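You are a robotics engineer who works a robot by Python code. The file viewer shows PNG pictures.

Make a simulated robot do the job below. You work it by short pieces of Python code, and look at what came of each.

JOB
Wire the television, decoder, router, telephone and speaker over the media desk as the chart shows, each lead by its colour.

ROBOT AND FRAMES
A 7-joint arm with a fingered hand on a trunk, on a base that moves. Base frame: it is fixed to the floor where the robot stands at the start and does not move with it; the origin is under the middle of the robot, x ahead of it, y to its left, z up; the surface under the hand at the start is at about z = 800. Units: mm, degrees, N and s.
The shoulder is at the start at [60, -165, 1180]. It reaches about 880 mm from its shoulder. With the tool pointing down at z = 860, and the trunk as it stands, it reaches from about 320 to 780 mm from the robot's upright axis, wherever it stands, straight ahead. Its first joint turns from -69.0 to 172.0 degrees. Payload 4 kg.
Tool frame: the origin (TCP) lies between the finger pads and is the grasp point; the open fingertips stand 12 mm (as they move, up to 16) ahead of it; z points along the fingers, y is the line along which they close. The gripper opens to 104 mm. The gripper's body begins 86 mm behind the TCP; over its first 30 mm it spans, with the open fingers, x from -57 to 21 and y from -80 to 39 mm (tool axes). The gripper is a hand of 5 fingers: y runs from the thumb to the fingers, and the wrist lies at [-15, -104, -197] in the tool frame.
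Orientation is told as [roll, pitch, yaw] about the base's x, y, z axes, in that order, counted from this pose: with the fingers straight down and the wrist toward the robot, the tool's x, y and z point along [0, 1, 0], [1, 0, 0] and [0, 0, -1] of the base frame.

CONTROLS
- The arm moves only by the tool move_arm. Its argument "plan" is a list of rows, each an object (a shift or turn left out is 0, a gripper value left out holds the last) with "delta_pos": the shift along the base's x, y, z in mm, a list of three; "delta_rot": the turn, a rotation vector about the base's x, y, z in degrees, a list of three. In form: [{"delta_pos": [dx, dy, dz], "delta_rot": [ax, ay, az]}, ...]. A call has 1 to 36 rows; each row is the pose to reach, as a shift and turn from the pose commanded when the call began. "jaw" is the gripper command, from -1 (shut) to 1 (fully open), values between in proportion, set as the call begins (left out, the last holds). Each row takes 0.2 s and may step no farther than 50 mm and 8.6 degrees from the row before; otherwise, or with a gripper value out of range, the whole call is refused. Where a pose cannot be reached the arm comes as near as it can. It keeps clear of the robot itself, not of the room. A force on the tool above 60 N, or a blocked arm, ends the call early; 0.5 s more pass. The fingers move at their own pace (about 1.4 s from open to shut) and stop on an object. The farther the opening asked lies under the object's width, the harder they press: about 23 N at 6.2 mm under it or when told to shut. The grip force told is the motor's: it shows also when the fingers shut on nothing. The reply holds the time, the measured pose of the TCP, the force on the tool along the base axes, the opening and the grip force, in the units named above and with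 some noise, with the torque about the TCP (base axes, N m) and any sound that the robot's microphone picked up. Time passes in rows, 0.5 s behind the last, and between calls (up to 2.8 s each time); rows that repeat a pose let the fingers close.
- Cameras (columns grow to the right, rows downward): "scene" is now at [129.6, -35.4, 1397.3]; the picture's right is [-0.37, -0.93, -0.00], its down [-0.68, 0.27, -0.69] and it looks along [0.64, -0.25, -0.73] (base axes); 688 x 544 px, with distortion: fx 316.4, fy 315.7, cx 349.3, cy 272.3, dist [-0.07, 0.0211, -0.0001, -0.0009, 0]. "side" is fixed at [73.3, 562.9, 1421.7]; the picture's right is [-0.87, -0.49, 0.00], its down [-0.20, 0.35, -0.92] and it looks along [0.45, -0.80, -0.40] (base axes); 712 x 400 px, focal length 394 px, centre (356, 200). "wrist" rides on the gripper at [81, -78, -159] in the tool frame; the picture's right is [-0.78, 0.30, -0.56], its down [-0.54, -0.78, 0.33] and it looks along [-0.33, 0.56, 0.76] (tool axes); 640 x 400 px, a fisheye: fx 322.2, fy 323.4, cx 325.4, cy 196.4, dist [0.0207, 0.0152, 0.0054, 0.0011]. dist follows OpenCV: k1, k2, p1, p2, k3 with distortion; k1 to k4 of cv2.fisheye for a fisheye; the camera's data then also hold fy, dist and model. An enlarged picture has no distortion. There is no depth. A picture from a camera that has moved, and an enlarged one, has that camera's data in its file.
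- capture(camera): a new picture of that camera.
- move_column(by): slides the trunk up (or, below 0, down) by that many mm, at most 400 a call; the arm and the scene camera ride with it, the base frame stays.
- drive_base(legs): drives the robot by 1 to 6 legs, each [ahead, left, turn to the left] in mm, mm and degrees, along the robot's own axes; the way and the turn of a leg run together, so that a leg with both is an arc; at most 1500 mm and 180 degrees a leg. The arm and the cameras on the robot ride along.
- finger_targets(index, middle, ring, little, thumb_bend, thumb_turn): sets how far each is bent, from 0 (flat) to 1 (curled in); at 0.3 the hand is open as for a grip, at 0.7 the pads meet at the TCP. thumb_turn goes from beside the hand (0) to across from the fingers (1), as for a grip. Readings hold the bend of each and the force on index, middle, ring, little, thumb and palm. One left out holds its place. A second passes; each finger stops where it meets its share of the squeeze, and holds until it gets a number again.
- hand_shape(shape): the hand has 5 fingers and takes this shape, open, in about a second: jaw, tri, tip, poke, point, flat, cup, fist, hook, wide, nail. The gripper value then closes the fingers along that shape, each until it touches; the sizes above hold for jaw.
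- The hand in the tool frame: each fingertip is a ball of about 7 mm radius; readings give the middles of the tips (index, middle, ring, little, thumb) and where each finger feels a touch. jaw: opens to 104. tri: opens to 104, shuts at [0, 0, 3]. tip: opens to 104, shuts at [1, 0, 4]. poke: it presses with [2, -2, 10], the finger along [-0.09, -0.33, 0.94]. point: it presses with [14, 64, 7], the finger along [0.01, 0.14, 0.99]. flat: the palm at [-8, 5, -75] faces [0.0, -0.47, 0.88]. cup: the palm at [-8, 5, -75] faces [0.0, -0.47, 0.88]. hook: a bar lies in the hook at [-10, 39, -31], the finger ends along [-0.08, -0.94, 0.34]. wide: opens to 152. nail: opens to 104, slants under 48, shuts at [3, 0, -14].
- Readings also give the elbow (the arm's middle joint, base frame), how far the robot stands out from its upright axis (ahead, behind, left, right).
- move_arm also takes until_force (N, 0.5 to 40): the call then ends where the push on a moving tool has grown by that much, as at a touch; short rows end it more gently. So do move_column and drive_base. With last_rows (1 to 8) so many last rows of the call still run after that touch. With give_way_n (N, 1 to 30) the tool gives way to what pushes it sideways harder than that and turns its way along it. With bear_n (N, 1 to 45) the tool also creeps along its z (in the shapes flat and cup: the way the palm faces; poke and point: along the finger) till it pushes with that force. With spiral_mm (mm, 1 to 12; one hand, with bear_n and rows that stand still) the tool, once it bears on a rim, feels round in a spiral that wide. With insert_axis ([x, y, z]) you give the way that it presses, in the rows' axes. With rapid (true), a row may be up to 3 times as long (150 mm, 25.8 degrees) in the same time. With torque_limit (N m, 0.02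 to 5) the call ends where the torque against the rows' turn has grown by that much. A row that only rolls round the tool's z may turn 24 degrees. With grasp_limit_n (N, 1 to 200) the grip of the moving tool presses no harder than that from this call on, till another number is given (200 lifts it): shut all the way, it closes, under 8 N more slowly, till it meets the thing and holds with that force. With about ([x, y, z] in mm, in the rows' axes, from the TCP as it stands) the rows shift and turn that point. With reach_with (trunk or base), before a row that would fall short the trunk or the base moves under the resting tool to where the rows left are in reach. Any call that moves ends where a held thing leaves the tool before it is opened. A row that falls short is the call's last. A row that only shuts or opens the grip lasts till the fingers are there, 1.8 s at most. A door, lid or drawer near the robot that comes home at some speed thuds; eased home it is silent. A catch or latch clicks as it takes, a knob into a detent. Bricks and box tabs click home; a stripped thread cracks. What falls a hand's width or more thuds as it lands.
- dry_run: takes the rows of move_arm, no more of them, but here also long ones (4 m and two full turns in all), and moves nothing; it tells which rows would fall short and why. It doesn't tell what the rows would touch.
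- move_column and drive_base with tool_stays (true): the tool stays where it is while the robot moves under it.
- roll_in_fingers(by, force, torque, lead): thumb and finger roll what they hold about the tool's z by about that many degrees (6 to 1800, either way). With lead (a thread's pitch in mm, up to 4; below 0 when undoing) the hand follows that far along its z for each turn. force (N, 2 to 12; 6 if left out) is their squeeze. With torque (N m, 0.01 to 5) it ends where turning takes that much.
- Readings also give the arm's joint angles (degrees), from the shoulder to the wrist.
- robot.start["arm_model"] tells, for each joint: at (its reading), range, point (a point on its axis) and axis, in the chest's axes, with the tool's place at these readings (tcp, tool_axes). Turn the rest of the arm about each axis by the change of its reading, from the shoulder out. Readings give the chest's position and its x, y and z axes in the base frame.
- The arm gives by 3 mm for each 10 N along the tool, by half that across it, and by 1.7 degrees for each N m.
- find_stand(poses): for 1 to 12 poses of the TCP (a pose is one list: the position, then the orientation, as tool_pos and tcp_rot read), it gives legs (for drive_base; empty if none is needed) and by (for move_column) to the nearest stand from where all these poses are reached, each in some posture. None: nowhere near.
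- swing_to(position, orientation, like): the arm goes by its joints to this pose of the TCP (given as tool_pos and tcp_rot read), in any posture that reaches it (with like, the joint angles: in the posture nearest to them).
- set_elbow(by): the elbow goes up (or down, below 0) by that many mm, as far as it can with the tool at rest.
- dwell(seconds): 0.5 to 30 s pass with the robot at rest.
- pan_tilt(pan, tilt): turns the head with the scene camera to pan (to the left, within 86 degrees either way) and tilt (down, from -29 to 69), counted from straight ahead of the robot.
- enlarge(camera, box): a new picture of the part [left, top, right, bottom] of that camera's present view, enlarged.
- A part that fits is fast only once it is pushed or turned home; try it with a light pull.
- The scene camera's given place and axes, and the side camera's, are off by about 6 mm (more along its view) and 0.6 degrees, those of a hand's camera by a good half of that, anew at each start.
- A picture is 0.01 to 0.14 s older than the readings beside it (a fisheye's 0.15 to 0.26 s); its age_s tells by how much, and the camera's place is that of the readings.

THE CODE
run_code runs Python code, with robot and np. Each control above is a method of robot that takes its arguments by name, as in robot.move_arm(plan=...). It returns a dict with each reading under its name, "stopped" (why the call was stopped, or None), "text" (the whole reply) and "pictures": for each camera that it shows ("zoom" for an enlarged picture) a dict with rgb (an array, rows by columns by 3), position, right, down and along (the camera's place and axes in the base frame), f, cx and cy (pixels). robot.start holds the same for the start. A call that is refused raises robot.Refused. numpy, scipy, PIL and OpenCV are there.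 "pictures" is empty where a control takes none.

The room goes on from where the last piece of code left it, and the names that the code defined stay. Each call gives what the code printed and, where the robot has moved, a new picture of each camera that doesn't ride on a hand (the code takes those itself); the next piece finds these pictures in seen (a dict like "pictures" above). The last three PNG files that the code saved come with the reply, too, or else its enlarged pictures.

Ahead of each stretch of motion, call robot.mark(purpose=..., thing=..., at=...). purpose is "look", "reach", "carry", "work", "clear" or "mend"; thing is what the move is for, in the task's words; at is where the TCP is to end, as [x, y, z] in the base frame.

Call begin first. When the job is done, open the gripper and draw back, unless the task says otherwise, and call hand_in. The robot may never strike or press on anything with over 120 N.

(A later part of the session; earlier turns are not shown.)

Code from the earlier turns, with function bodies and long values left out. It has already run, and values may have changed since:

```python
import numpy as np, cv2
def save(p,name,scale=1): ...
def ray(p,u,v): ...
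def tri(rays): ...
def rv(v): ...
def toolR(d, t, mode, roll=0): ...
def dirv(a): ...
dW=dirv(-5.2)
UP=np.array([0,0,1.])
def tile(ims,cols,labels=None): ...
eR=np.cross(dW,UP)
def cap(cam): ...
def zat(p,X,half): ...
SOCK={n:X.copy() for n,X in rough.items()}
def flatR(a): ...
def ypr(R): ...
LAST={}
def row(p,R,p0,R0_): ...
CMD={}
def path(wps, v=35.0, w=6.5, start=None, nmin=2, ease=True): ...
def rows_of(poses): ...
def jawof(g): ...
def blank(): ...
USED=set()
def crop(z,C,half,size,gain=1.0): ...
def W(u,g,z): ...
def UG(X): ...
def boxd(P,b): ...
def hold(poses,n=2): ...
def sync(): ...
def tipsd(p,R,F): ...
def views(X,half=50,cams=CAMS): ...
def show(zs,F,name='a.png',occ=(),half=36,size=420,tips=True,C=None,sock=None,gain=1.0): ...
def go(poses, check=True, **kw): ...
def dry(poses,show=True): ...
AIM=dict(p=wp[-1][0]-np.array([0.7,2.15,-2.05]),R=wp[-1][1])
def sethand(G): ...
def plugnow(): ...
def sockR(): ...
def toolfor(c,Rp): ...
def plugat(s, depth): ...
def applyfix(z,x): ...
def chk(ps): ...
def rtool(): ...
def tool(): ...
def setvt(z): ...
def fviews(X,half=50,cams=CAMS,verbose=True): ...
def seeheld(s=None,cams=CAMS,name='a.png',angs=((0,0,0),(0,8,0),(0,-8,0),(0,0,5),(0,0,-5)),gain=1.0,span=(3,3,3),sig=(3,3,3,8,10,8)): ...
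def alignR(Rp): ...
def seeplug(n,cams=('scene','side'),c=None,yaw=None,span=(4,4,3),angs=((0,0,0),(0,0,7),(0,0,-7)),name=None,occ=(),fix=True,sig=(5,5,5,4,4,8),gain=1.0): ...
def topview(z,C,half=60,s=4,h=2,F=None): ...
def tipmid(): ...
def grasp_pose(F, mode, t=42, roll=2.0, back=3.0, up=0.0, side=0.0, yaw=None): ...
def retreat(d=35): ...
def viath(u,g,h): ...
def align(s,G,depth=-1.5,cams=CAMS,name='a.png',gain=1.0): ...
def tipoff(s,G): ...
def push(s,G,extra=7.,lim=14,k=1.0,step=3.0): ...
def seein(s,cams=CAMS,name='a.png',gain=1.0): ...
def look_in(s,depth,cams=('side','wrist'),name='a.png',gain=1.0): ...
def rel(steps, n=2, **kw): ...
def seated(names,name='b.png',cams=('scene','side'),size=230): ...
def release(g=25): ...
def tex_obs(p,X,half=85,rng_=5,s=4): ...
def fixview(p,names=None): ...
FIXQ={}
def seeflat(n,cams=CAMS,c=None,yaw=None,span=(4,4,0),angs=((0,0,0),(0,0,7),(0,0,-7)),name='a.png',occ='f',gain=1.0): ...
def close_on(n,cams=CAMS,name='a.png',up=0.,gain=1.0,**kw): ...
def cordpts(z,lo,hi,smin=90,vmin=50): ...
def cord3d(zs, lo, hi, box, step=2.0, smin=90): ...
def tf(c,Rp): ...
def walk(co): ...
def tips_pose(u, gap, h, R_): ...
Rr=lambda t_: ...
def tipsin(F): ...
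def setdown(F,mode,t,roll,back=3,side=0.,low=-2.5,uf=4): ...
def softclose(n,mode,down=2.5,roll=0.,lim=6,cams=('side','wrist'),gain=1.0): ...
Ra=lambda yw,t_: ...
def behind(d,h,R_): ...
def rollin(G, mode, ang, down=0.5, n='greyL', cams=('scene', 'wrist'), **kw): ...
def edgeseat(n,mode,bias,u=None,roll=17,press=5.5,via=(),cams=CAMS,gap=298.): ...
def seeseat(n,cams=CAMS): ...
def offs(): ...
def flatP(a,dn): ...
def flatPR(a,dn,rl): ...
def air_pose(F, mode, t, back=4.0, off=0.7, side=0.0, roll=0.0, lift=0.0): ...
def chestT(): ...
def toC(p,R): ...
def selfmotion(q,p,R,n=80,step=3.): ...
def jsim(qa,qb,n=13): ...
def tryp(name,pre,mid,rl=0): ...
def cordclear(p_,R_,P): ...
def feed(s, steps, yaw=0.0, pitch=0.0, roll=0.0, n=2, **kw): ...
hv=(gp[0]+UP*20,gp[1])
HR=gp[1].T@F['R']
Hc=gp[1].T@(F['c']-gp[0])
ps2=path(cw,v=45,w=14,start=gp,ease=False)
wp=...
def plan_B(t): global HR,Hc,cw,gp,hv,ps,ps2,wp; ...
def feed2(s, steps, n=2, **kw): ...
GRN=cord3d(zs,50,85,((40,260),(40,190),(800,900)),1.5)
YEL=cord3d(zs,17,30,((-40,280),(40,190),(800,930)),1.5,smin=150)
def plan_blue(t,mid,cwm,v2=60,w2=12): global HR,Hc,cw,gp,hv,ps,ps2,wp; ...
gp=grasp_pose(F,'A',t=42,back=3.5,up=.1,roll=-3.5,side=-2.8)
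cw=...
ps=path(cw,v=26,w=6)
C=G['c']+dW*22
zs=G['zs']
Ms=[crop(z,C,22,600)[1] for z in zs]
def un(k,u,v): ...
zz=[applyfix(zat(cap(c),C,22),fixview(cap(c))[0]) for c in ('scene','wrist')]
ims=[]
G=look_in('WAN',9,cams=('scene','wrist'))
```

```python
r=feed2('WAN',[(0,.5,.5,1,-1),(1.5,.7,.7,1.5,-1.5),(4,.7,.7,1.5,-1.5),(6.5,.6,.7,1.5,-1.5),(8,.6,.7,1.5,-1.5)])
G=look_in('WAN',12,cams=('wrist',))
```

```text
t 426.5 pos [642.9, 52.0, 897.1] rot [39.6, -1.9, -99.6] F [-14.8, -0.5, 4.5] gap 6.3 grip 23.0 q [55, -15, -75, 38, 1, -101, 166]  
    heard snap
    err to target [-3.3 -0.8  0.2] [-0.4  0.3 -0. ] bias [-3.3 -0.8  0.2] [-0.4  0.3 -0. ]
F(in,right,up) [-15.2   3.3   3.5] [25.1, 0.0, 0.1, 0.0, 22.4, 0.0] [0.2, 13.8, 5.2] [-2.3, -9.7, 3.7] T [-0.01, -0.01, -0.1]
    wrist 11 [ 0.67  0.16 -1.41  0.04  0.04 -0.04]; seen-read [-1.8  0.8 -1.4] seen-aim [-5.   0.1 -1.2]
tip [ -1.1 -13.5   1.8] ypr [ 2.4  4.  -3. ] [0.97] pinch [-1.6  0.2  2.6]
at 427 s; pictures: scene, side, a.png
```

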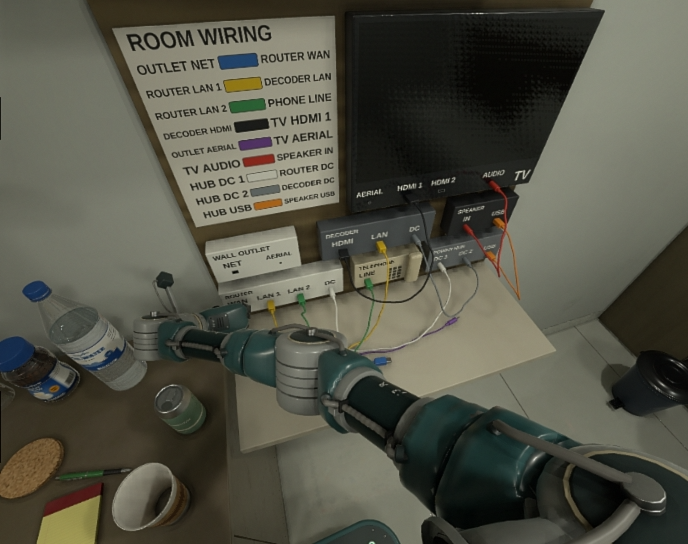

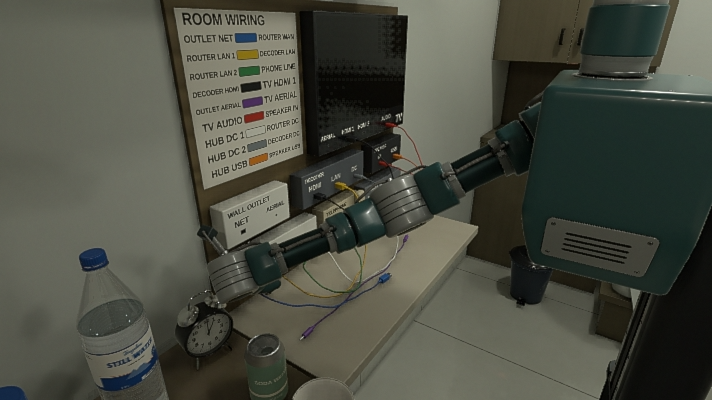

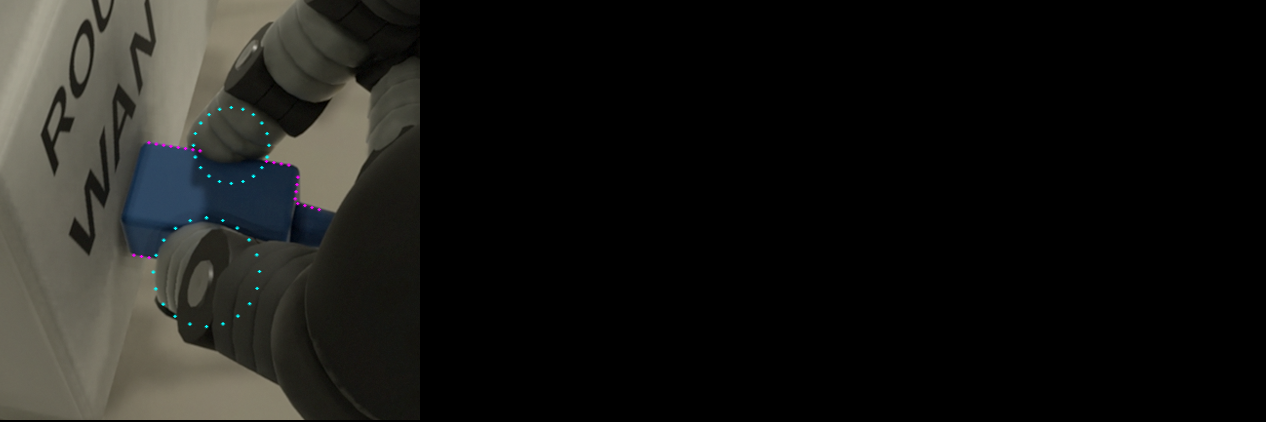

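```python
r=feed2('WAN',[(-4,.5,.2),(-8.5,1,.4),(-12.5,1.2,.5)])
G=look_in('WAN',13,cams=('wrist',))
sc=cap('scene'); sd=cap('side'); C=W(225,195,806)
X,e=tri([ray(sc,383,361),ray(sd,385,277)]); print(UG(X).round(),e)
save(tile([zat(sc,W(200,180,820),110)['rgb'],zat(sd,W(130,170,820),170)['rgb']],2),'b.png')
```

```text
t 427.8 pos [638.6, 50.1, 895.3] rot [40.1, -1.7, -99.2] F [4.2, -0.6, -0.3] gap 5.7 grip 22.8 q [56, -12, -79, 44, 6, -103, 169]  
    err to target [ 5.  -2.5 -2.1] [-0.3 -0.2  0.4] bias [ 5.  -2.5 -2.1] [-0.3 -0.2  0.4]
F(in,right,up) [4.2 0.1 0.2] [23.3, 0.1, 0.0, 0.0, 23.5, 0.1] [1.3, 12.1, 4.6] [0.4, -12.5, 2.8] T [-0.03, 0.01, 0.04]
    wrist 14 [ 0.28  0.43 -1.45  0.09  0.03  0.05]; seen-read [-0.7  1.9 -0.2] seen-aim [ 4.2 -0.6 -2.3]
tip [ -0.4 -12.9   1. ] ypr [-0.9  0.2 -2.6] [0.98] pinch [-3.1  0.4  2.6]
[204. 194. 808.] [0.011750654769257879, 0.011750654769285702]
at 428 s; pictures: scene, side, a.png, b.png
```

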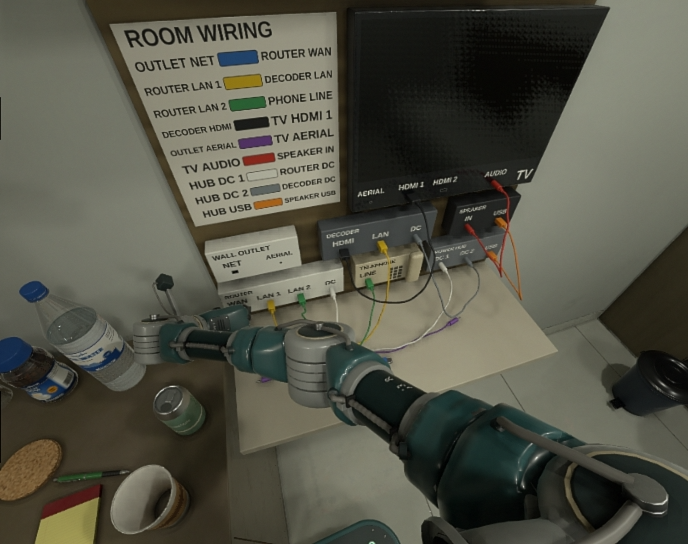

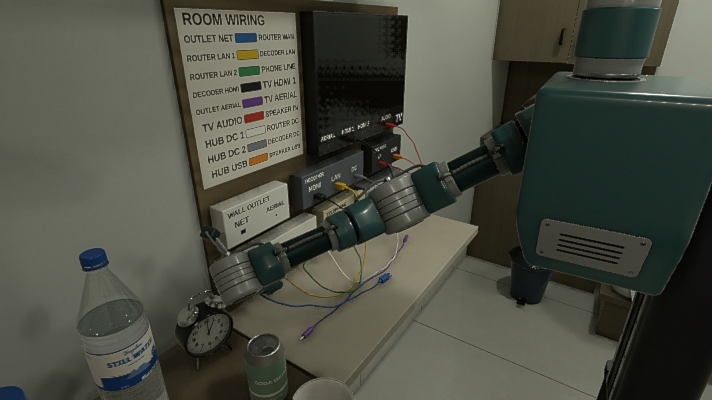

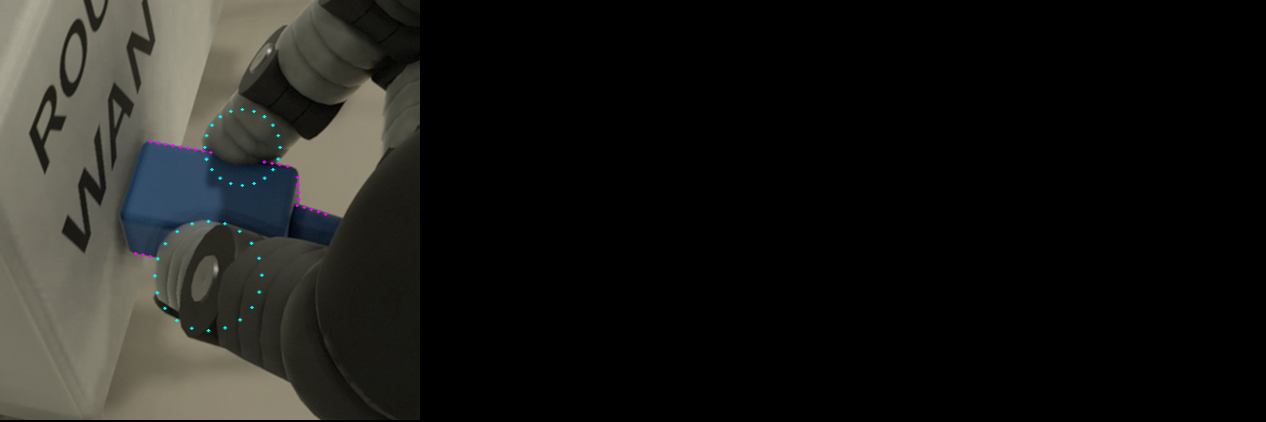

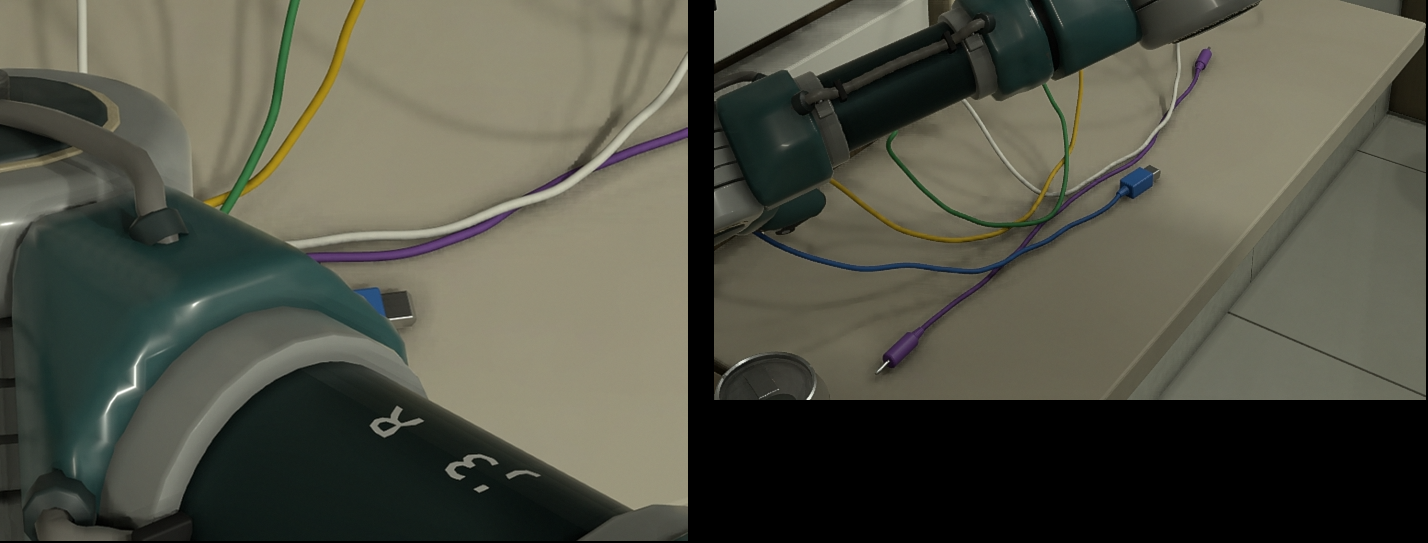

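```python
USED.add('WAN'); CMD.update(AIM)
F=seeflat('blueR',('side',),c=W(204,194,806),yaw=-105,span=(8,8,0),angs=((0,0,0),(0,0,8),(0,0,-8)),occ=(),name='a.png')
def plan_B(t,roll=.6):
    global HR,Hc,gp,hv,wp,ps,cw,ps2
    gp=grasp_pose(F,'B',t=t,back=4,up=0,roll=roll); hv=(gp[0]+UP*22-dW*4,gp[1]); a=ypr(F['R'])[0]
    p_,R_=AIM['p']+dW*2,AIM['R']
    wp=[(p_+(UP*.75-dW*.66)*42,rv(UP*3)@R_),(W(20,150,955),rv(UP*-55)@toolR(dirv(-90),-5,'B')),(W(185,207,880),toolR(dirv(a-4),t-8,'B')),hv]
    ps=path(wp,v=35,w=7.5,start=(p_,R_)); chk(ps[2:]); dry(ps); print(cordclear(*gp,GRN),cordclear(*gp,YEL))
    HR=gp[1].T@F['R']; Hc=gp[1].T@(F['c']-gp[0])
    cw=[tf(F['c']+UP*22-dW*6,F['R']),tf(W(110,215,920),flatR(-70)),tf(W(-55,130,1005),flatR(-18)),tf(SOCK['NET']-dW*45,sockR()),tf(SOCK['NET']-dW*14,sockR())]
    ps2=path(cw,v=50,w=12,start=gp,ease=False); chk(ps2); dry(ps[1::2]+[gp]+ps2+[(ps2[-1][0]+dW*5,rv(UP*6)@ps2[-1][1])])
for t in (42,48): plan_B(t)
```

```text
side 4 [ 0.02 -0.01  0.05  0.   -0.   -0.01]; seen-read [-0.7  1.9 -0.2] seen-aim [ 4.2 -0.6 -2.3]
blueR u,gap,z [199.1 193.5 806.4] ypr [-103.    -1.2   -0.3] desk 799.6 [0.94] sd [0.17 0.13 0.12 0.77 0.31 0.38]
rows 17 min clearance (67.1, 'plugWAN') desk 31.4
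dry: 19 every row is in reach
(np.float64(-6.8), 2, [160.0, 151.0, 840.0]) (np.float64(-13.8), 7, [120.0, 180.0, 878.0])
rows 11 min clearance (16.6, 'outlet') desk 53.5
dry: 22 would fall short: row 20 (row 20: the arm would meet the robot's body; short by 25.0 mm and 189.0 degrees; another posture of the arm reaches the last pose; with reach_with the robot looks for a place from which the rows are in reach)
rows 18 min clearance (66.2, 'plugWAN') desk 30.2
dry: 20 every row is in reach
(np.float64(-8.3), 2, [160.0, 151.0, 836.0]) (np.float64(-12.3), 7, [112.0, 178.0, 872.0])
rows 11 min clearance (20.8, 'outlet') desk 52.3
dry: 23 would fall short: row 21 (row 21: the arm would meet the robot's body; short by 25.0 mm and 190.0 degrees; another posture of the arm reaches the last pose; with reach_with the robot looks for a place from which the rows are in reach)
at 428 s; pictures: scene, side, a.png
```

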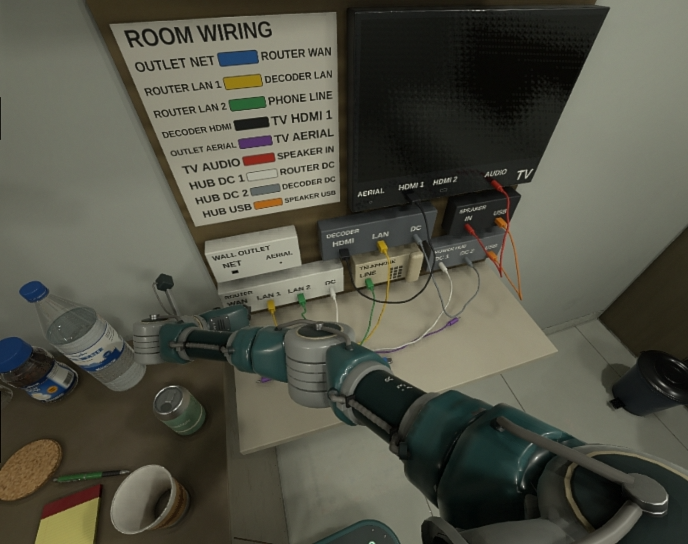

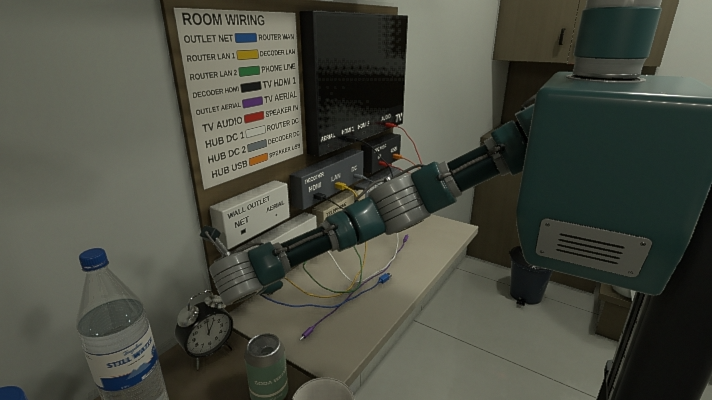

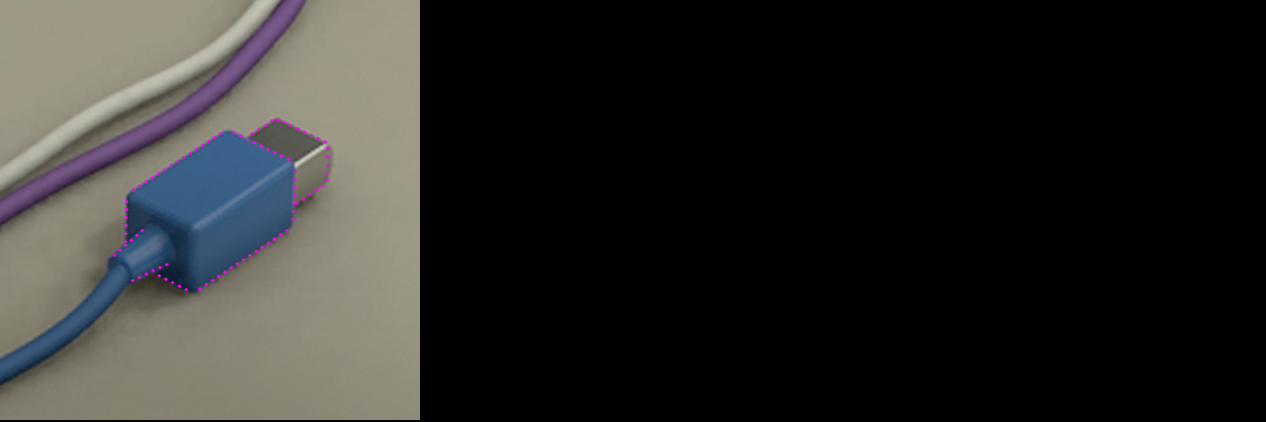

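```python
def dry2(poses):
    t=robot.dry_run(plan=rows_of(poses[:36]))['text'].split('\n')[0]; return 'OK' if t.startswith('every') else t[:120]
import io,contextlib
for t in (38,44,50):
    with contextlib.redirect_stdout(io.StringIO()): plan_B(t)
    for nm,cwm in (('early',[(W(150,215,900),flatR(-50)),(W(0,130,1000),flatR(-5))]),('late',[(W(80,200,930),flatR(-90)),(W(-70,120,1010),flatR(-45))]),
               ('low',[(W(100,215,880),flatR(-65)),(W(-60,130,950),flatR(-10))]),('high',[(W(110,200,990),flatR(-65)),(W(-55,120,1050),flatR(-15))]),('mid',[(W(110,215,920),flatR(-70)),(W(-55,130,1005),flatR(-18))])):
        cw=[tf(F['c']+UP*22-dW*6,F['R'])]+[tf(*a) for a in cwm]+[tf(SOCK['NET']-dW*45,sockR()),tf(SOCK['NET']-dW*14,sockR())]
        ps2=path(cw,v=28,w=6,start=gp,ease=False); print(t,nm,len(ps2),dry2(ps[2::3]+[gp]+ps2+[(ps2[-1][0]+dW*5,rv(UP*6)@ps2[-1][1])]))
blank()
```

```text
38 early 25 would fall short: row 25, 26, 27, 28, 29, 30, 31, 32, 33 (row 25: the arm would meet the robot's body; short by 13.0 mm 
38 late 23 would fall short: row 28 (row 28: the arm would meet the robot's body; short by 6.0 mm and 189.0 degrees; another postur
38 low 22 would fall short: row 25 (row 25: the arm would meet the robot's body; short by 14.0 mm and 185.0 degrees; another postu
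38 high 21 would fall short: row 26 (row 26: the arm would meet the robot's body; short by 14.0 mm and 188.0 degrees; another postu
38 mid 20 would fall short: row 25 (row 25: the arm would meet the robot's body; short by 15.0 mm and 187.0 degrees; another postu
44 early 25 would fall short: row 25, 26, 27, 28, 29, 30, 31, 32, 33 (row 25: the arm would meet the robot's body; short by 13.0 mm 
44 late 23 would fall short: row 28 (row 28: the arm would meet the robot's body; short by 7.0 mm and 189.0 degrees; another postur
44 low 22 would fall short: row 25 (row 25: the arm would meet the robot's body; short by 14.0 mm and 186.0 degrees; another postu
44 high 21 would fall short: row 26 (row 26: the arm would meet the robot's body; short by 14.0 mm and 189.0 degrees; another postu
44 mid 20 would fall short: row 25 (row 25: the arm would meet the robot's body; short by 15.0 mm and 188.0 degrees; another postu
50 early 25 would fall short: row 25, 26, 27, 28, 29, 30, 31, 32, 33 (row 25: the arm would meet the robot's body; short by 13.0 mm 
50 late 23 would fall short: row 28 (row 28: the arm would meet the robot's body; short by 6.0 mm and 190.0 degrees; another postur
50 low 22 would fall short: row 25 (row 25: the arm would meet the robot's body; short by 14.0 mm and 187.0 degrees; another postu
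50 high 21 would fall short: row 26 (row 26: the arm would meet the robot's body; short by 15.0 mm and 190.0 degrees; another postu
50 mid 20 would fall short: row 25 (row 25: the arm would meet the robot's body; short by 14.0 mm and 189.0 degrees; another postu
at 428 s; pictures: scene, side, z.png
```

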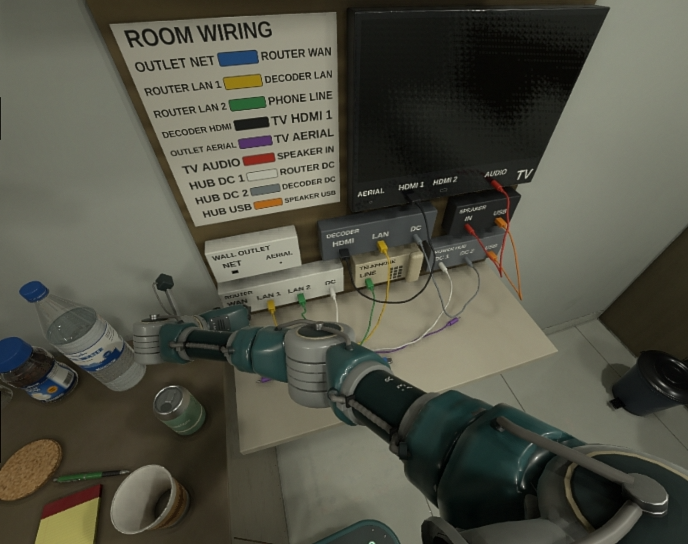

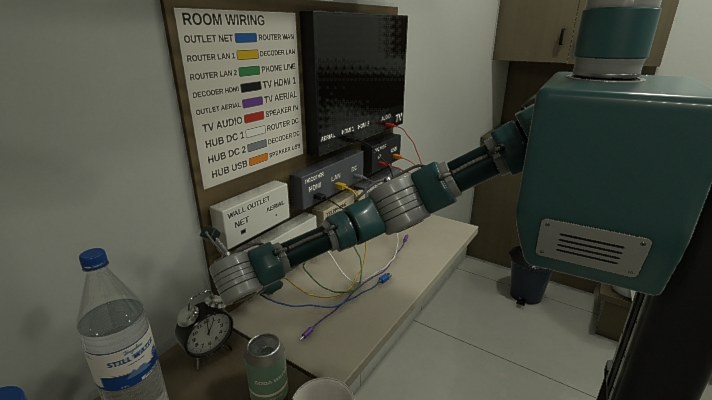

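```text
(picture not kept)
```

```python
code='''
def rows_of(poses):
    rows=[row(p,R,CMD['p'],CMD['R']) for p,R in poses]; prev=np.zeros(3)
    for r_ in rows:
        v=np.array(r_['delta_rot']); n=np.linalg.norm(v)
        if n>90:
            v2=v*(1-360/n)
            if np.linalg.norm(v2-prev)<np.linalg.norm(v-prev): v=v2
        r_['delta_rot']=[float(x) for x in v]; prev=v
    return rows
'''
open('lib30.py','w').write(code); exec(code)
for t in (40,46):
    with contextlib.redirect_stdout(io.StringIO()): plan_B(t)
    for nm,cwm in (('late',[(W(80,200,930),flatR(-90)),(W(-70,120,1010),flatR(-45))]),('mid',[(W(110,215,920),flatR(-70)),(W(-55,130,1005),flatR(-18))])):
        cw=[tf(F['c']+UP*22-dW*6,F['R'])]+[tf(*a) for a in cwm]+[tf(SOCK['NET']-dW*45,sockR()),tf(SOCK['NET']-dW*14,sockR())]
        ps2=path(cw,v=28,w=6,start=gp,ease=False); print(t,nm,len(ps2),dry2(ps[2::3]+[gp]+ps2+[(ps2[-1][0]+dW*5,rv(UP*6)@ps2[-1][1])]))
blank()
```

```text
40 late 23 OK
40 mid 20 OK
46 late 23 OK
46 mid 20 OK
at 428 s; pictures: scene, side, z.png
```

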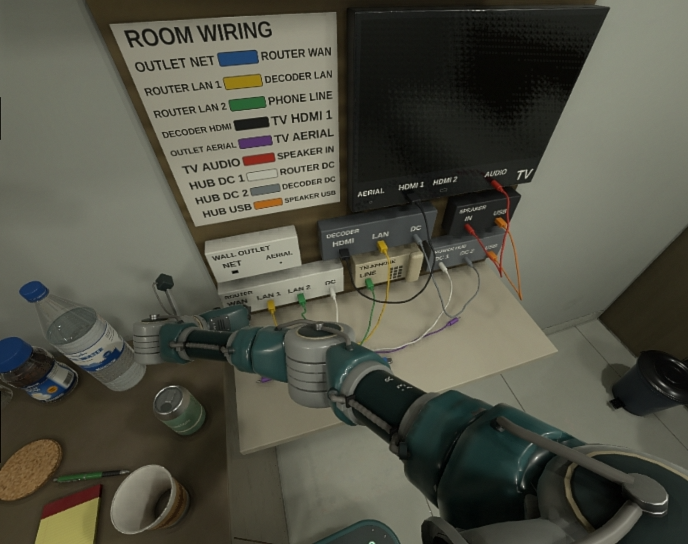

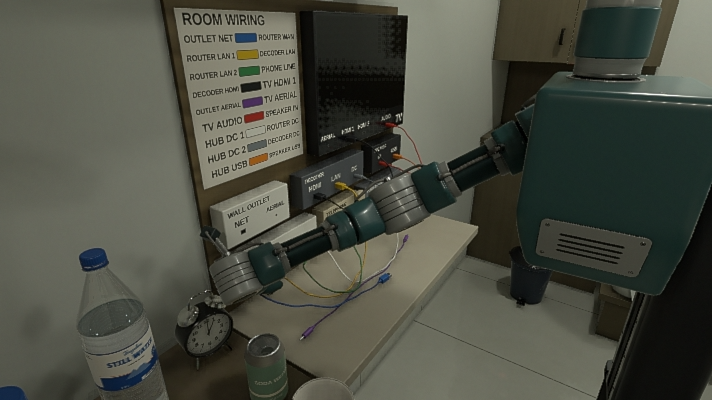

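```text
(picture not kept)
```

```python
robot.mark(purpose='clear',thing='blue lead, plug in router WAN',at=retreat(42)[0].round().tolist())
CMD.update(AIM); go([(AIM['p']+dW*2.5,AIM['R'])]*2,jaw=jawof(25),check=False)
AIM['p']=AIM['p']-dW*2
with contextlib.redirect_stdout(io.StringIO()): plan_B(42)
AIM['p']=AIM['p']+dW*2; CMD.update(AIM); chk(ps[2:]); print([UG(a+b@np.array([-15,-104,-197.])).round().tolist() for a,b in ps[:8:2]])
robot.mark(purpose='reach',thing='blue lead, other plug',at=gp[0].round().tolist())
r=go(hold(ps,2))
F=seeflat('blueR'); seated(['WAN','LAN1'])
```

```text
t 428.7 pos [638.6, 52.0, 896.6] rot [39.8, -1.8, -99.4] F [0.2, -0.1, 0.3] gap 17.3 grip 0.2 q [56, -13, -79, 43, 6, -103, 169]  
    err to target [ 2.5 -0.4 -0.8] [-0.3  0.1  0.2] bias [ 2.5 -0.4 -0.8] [-0.3  0.1  0.2]
rows 17 min clearance (66.8, 'plugWAN') desk 31.4
[[-222.0, 163.0, 1050.0], [-189.0, 219.0, 1087.0], [-138.0, 236.0, 1114.0], [-88.0, 240.0, 1135.0]]
t 434.1 pos [440.7, -231.2, 831.7] rot [-41.8, 0.7, -12.6] F [0.4, 0.5, -0.2] gap 25.2 grip 0.0 q [69, 35, -122, 104, 25, -99, 91]  
    err to target [ 2.5 -0.9 -1.3] [0.2 0.1 0.4] bias [ 2.5 -0.9 -1.3] [0.2 0.1 0.4]
    scene 4 [-0.03  0.01  0.13 -0.01 -0.   -0.  ];    side 4 [ 0.02 -0.01  0.05  0.   -0.   -0.01];    wrist 19 [ 1.07  1.24  0.98  0.03 -0.01 -0.08]; seen-read [-0.1  0.4  0.4] seen-aim [ 2.4 -0.5 -0.8]
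blueR u,gap,z [199.9 193.5 806.5] ypr [-103.9   -0.2   -0.2] desk 799.6 [0.63, 0.91] sd [0.22 0.14 0.11 0.67 0.27 0.29]
   tips in plug frame [array([-4. , 19.7, 22.4]), array([ -3.7, -21.9,  24.4])] clear (109.8, 'plugRDC', 30.6)
WAN body off face -0.3 [-0.8  0.5 -0.6] [0.93, 0.91]
LAN1 body off face -0.1 [-0.2 -0.4  1.2] [0.95, 0.67]
at 434 s; pictures: scene, side, a.png, b.png
```

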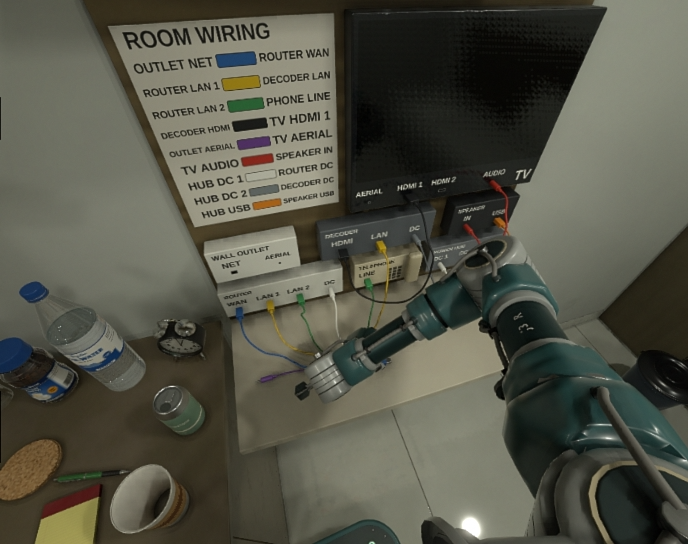

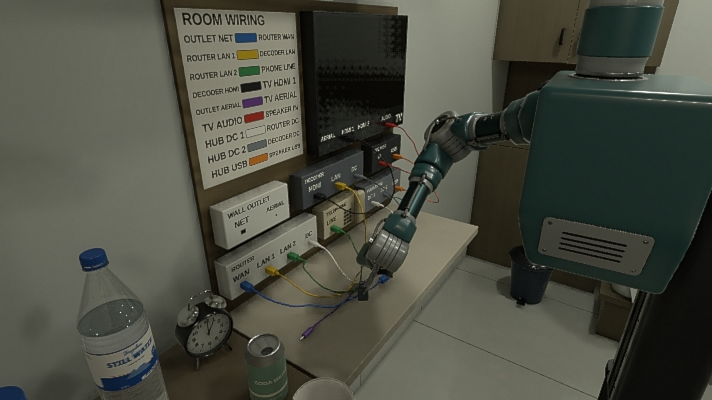

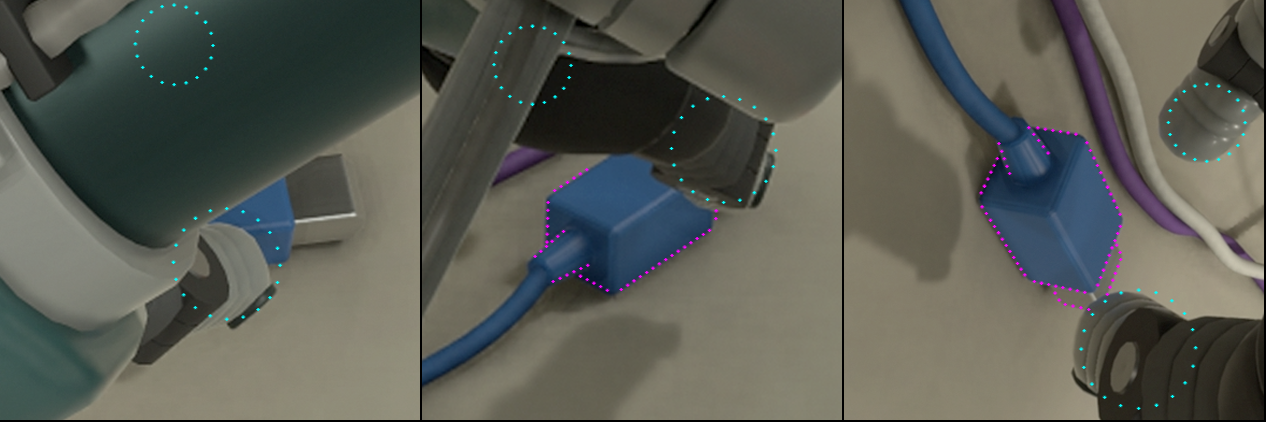

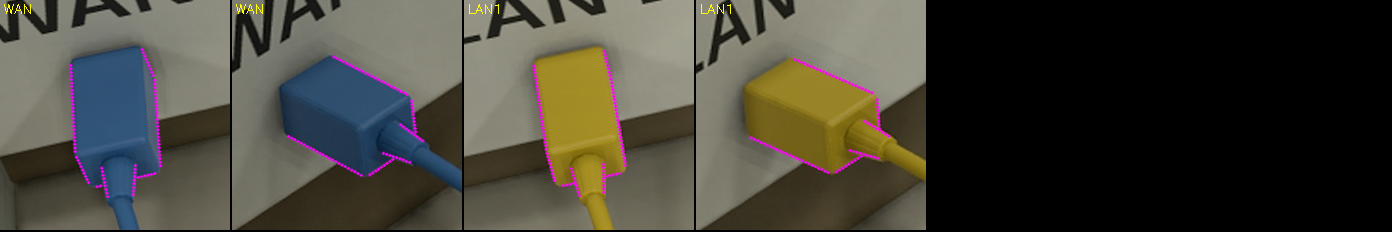

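```python
print('elbow',UG(LAST['elbow']).round())
gp=grasp_pose(F,'B',t=42,back=4,up=0.2,side=-1.5)
sync(); r=go(hold(path([gp],v=5,w=2),1),until_force=4); print(LAST['finger forces'])
G=close_on('blueR'); tipsin(G); print('elbow',UG(LAST['elbow']).round())
```

```text
elbow [ 313.  296. 1183.]
t 436.1 pos [441.7, -231.2, 811.9] rot [-42.2, 0.9, -14.3] F [-0.4, -0.3, 2.1] gap 24.4 grip 0.0 q [67, 32, -122, 100, 26, -98, 92] STOP stopped in row 7: the force on the tool changed by as much as was asked; the commanded pose now lies on the row's line, as far along as the tool got
    err to target [ 0.9 -0.1  0.7] [-0.1  0.3 -0.4] bias [0. 0. 0.] [0. 0. 0.]
[2.5, 0.0, 0.0, 0.1, 0.3, 0.1]
t 437.2 pos [442.6, -231.9, 812.3] rot [-42.3, 0.8, -14.3] F [2.2, -0.8, 2.9] gap 7.1 grip 23.4 q [67, 33, -122, 100, 26, -98, 92]  
    err to target [ 0.9 -0.7  0.4] [-0.1 -0.1  0. ] bias [ 0.9 -0.7  0.4] [-0.1 -0.1  0. ]
[20.3, 0.0, 0.0, 0.1, 17.1, 0.0] [ 0.9 13.7  4.6] [  0.5 -11.8   2.3]
    scene 4 [-0.08  0.03  0.17 -0.01 -0.01 -0.01];    side 4 [ 0.02 -0.01  0.05  0.   -0.   -0.01];    wrist 13 [-0.33 -0.37 -2.75  0.04  0.01  0.07]; seen-read [-0.1  1.9  0.6] seen-aim [0.8 1.2 1. ]
held [199.6 191.5 806.6] [-1.051e+02 -1.000e-01 -8.000e-01] [0.98] pinch in plug frame [-5.2 -0.   3.3]
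tips in plug frame [array([-4.8, 12.3,  2.3]), array([ -5.6, -13.2,   4.2])] forces [20.3, 0.0, 0.0, 0.1, 17.1, 0.0] F [2.2, -0.8, 2.9] [0.99, 0.05, 3.44] touch-centre [array([ 1.2, -4.1, -0.8]), array([ 1.2,  4.6, -0.3])]
elbow [ 306.  297. 1175.]
at 437 s; pictures: scene, side, a.png
```

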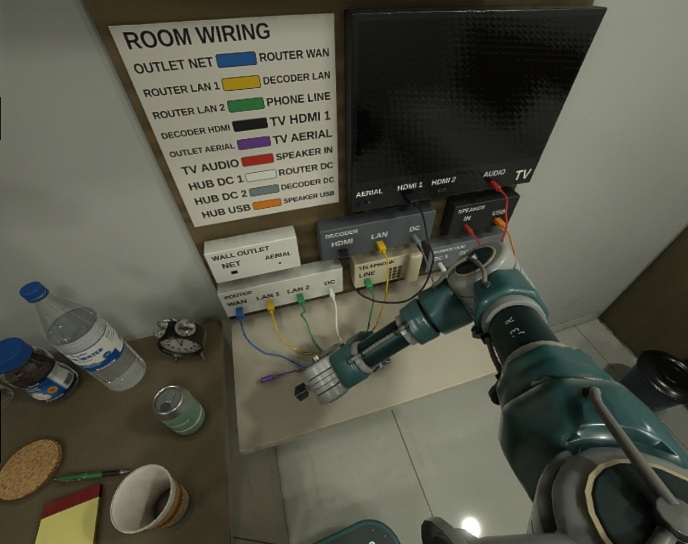

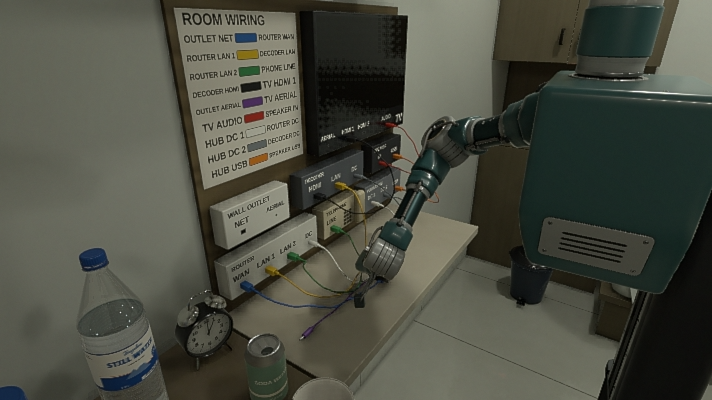

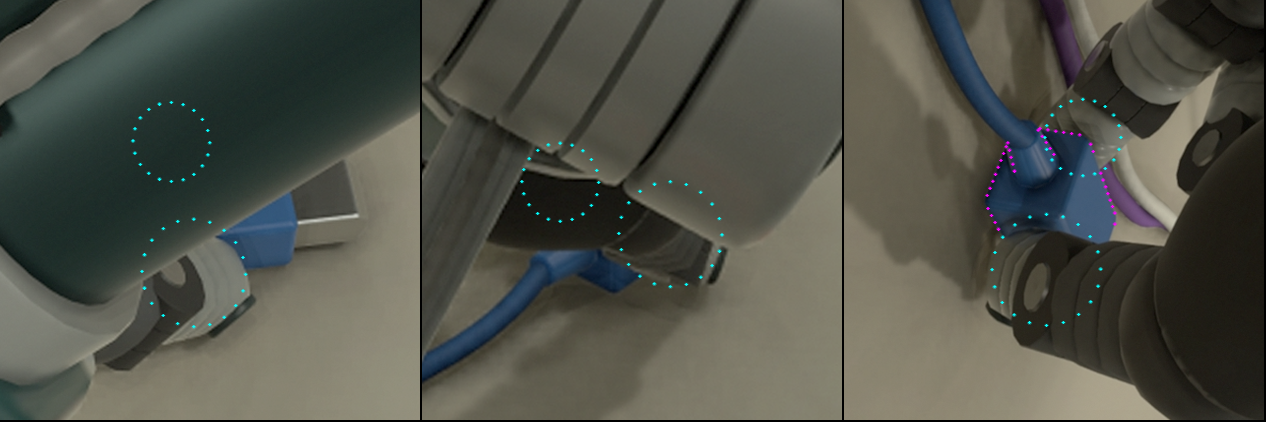

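```python
cw=[toolfor(G['c']+UP*22-dW*8-eR*3,G['R']),toolfor(W(110,215,920),flatR(-70)),toolfor(W(-55,130,1005),flatR(-18)),toolfor(plugat('NET',-22),flatR(-6)),toolfor(plugat('NET',-9),sockR())]
sync(); ps=path(cw,v=30,w=6.5); chk(ps)
robot.mark(purpose='carry',thing='blue lead, plug to outlet NET',at=cw[-1][0].round().tolist())
r=go(hold(ps,2)); G=seeheld('NET',angs=((0,0,0),(0,8,0),(0,-8,0),(5,0,0),(-5,0,0)))
```

```text
rows 20 min clearance (38.6, 'outlet') desk 24.8
t 441.8 pos [612.3, 27.9, 1019.7] rot [-42.4, 0.1, 86.0] F [0.3, -0.3, 0.2] gap 6.4 grip 10.0 q [103, 27, -129, 102, 20, -20, 34]  
    err to target [-1.  -3.2 -0.9] [-0.3 -0.1 -0.3] bias [-0.2 -1.9  0.1] [-0.  -0.1 -0.1]
    scene 28 [ 0.04  0.02  0.1  -0.01 -0.   -0.  ];    side 42 [ 0.2  -0.05  0.32  0.01  0.01 -0.  ];    wrist 17 [ 0.86 -0.14 -0.43  0.09  0.05 -0.01]; seen-read [ 0.2  1.5 -0.3] seen-aim [ 0.  -0.5 -0.1]
plug [ -80.8   38.1 1013. ] moved in hand [-1.6 -0.6 -0.2] [ 1.2  0.8 -1.6] q [0.83, 0.88] sd [0.16 0.08 0.08 1.22 0.33 0.38]
tip to socket (right, gap, up) [ 3.19 11.19 -1.72] yaw,pitch,roll [-1.7 -0.7  1. ]
at 442 s; pictures: scene, side, a.png
```

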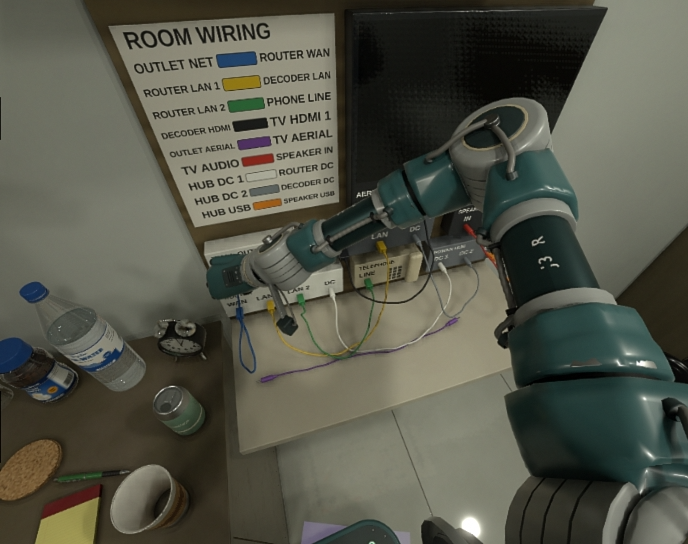

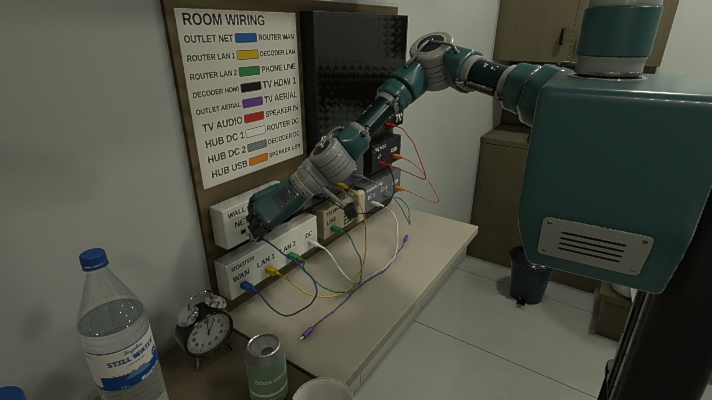

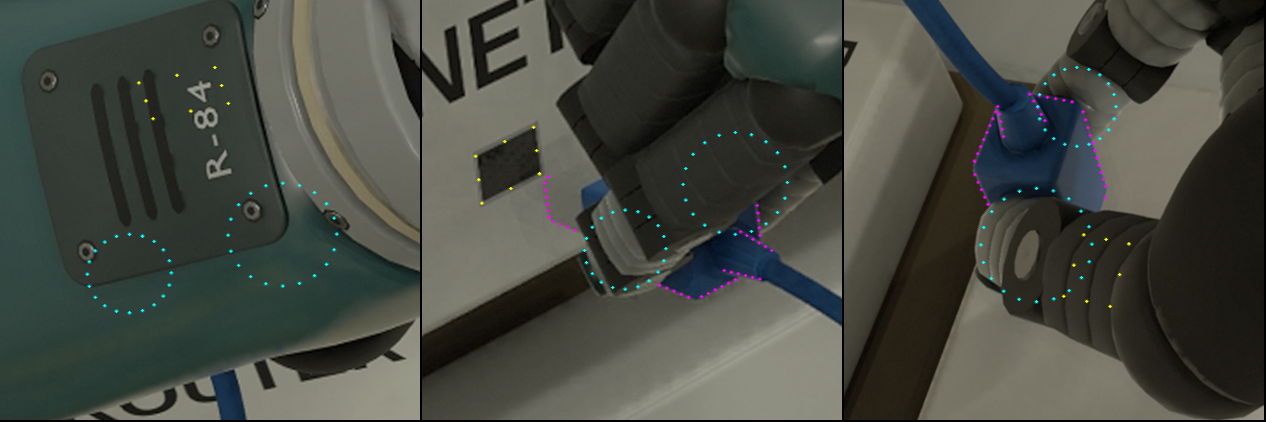

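```python
G=align('NET',G,depth=-2,cams=('side','wrist')); print(LAST['finger forces'],FIXQ,'elbow',UG(LAST['elbow']).round())
ims=[]
for z in G['zs']:
    im,M=crop(z,G['c']+dW*14,26,600,0.9); g=im.astype(np.float32); ims.append(np.clip((g-np.median(g))*1.8+120,0,255).astype(np.uint8))
save(tile(ims,2),'b.png')
```

```text
t 443.2 pos [622.6, 30.3, 1020.2] rot [-42.9, 0.7, 87.6] F [0.6, 0.2, 0.7] gap 6.0 grip 10.8 q [104, 26, -130, 99, 20, -17, 33]  
    err to target [ 0.8 -0.7 -0.6] [ 0.3  0.2 -0.3] bias [ 0.8 -1.1 -0.7] [ 0.5  0.  -0.1]
    side 38 [ 0.25 -0.08  0.35  0.01  0.   -0.  ];    wrist 16 [ 1.29 -0.   -0.73  0.    0.06  0.03]; seen-read [1.  1.6 0.7] seen-aim [1.8 0.5 0. ]
plug [ -84.4   27.3 1014.4] moved in hand [-0.   0.1 -0. ] [-0.6 -0.3 -0.2] q [0.79, 0.91] sd [0.16 0.1  0.09 1.08 0.36 0.42]
tip to socket (right, gap, up) [-1.11  0.31  0.18] yaw,pitch,roll [-0.3  0.2 -0.2]
[10.6, 0.0, 0.0, 0.1, 10.7, 0.0] {'side': 0.21, 'sidesd': [0.05, 0.05, 0.16], 'wrist': 0.07, 'wristsd': [0.1, 0.16, 0.22], 'scene': 0.26, 'scenesd': [0.05, 0.07, 0.15]} elbow [ 268.  260. 1357.]
at 443 s; pictures: scene, side, a.png, b.png
```

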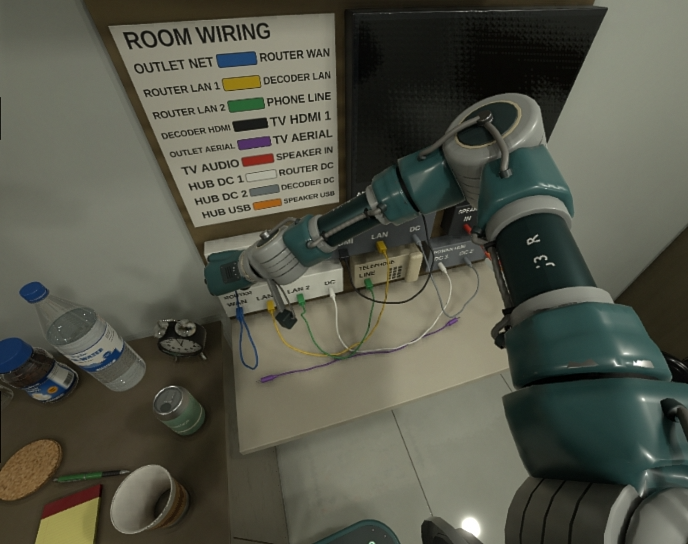

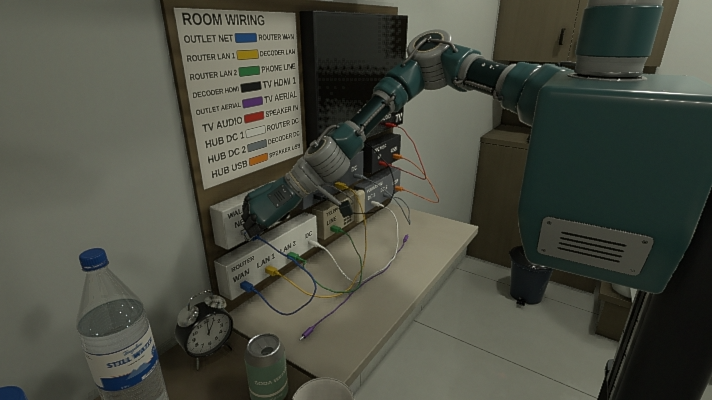

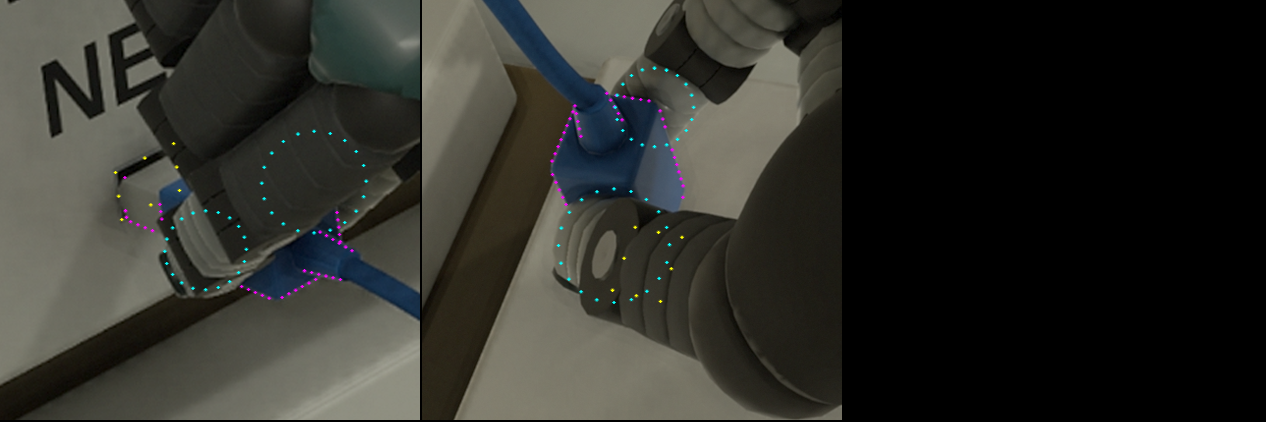

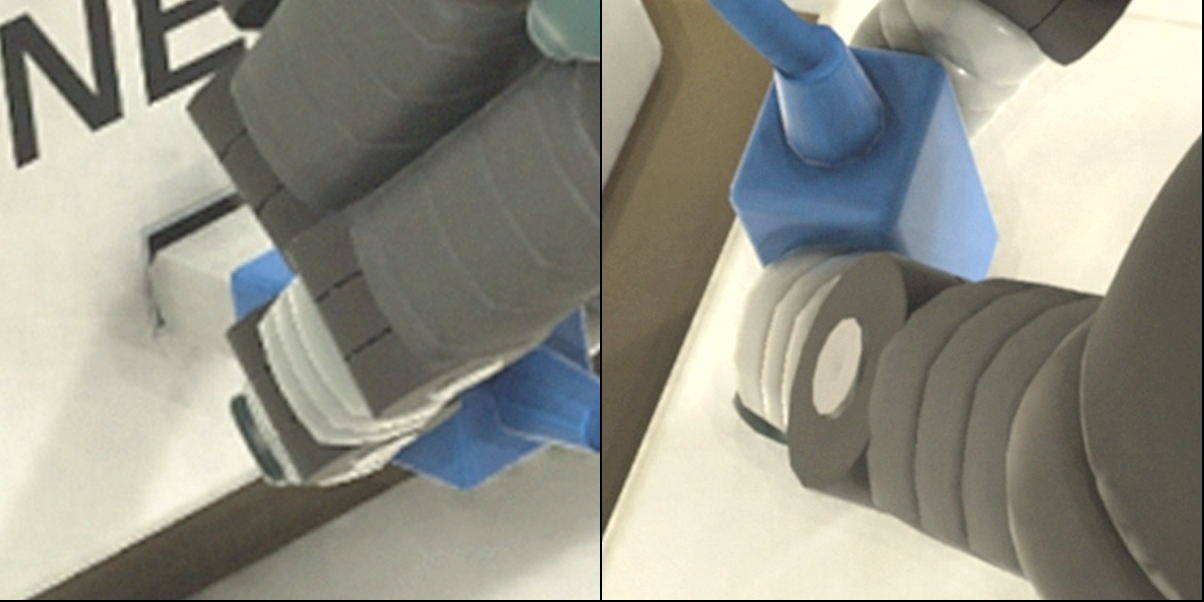

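```python
sethand(G)
r=feed2('NET',[(0,1.1,-.15),(1.5,1.2,-.15),(4.5,1.2,-.15),(8,1.2,-.15,.3),(11.5,1.2,-.15,.8),(14.5,1.3,-.15,1.5),(17.5,1.4,-.15,2),(20,1.4,-.15,2.3)])
G=look_in('NET',12)
```

```text
t 445.3 pos [635.0, 29.0, 1020.0] rot [-42.9, 1.0, 90.1] F [-11.8, 0.6, 2.0] gap 6.6 grip 23.3 q [104, 24, -132, 95, 21, -11, 32]  
    err to target [-6.5  1.9 -0.7] [0.2 0.1 0.1] bias [-6.5  1.9 -0.7] [0.2 0.1 0.1]
F(in,right,up) [-11.1   0.3   1.8] [24.9, 0.0, 0.1, 0.0, 25.8, 0.1] [0.9, 13.7, 4.6] [3.3, -11.5, 3.0] T [-0.01, 0.04, 0.02]
    side 40 [ 0.19 -0.08  0.3   0.01  0.01 -0.  ];    wrist 17 [ 0.77 -0.38  0.15  0.03  0.02 -0.  ]; seen-read [0.4 1.8 0.5] seen-aim [-6.1  3.7 -0.2]
tip [ 0.8 -9.2  0.5] ypr [-4.2  1.7 -1.1] [0.69, 0.92] pinch [-2.2 -0.2  2.3]
at 445 s; pictures: scene, side, a.png
```

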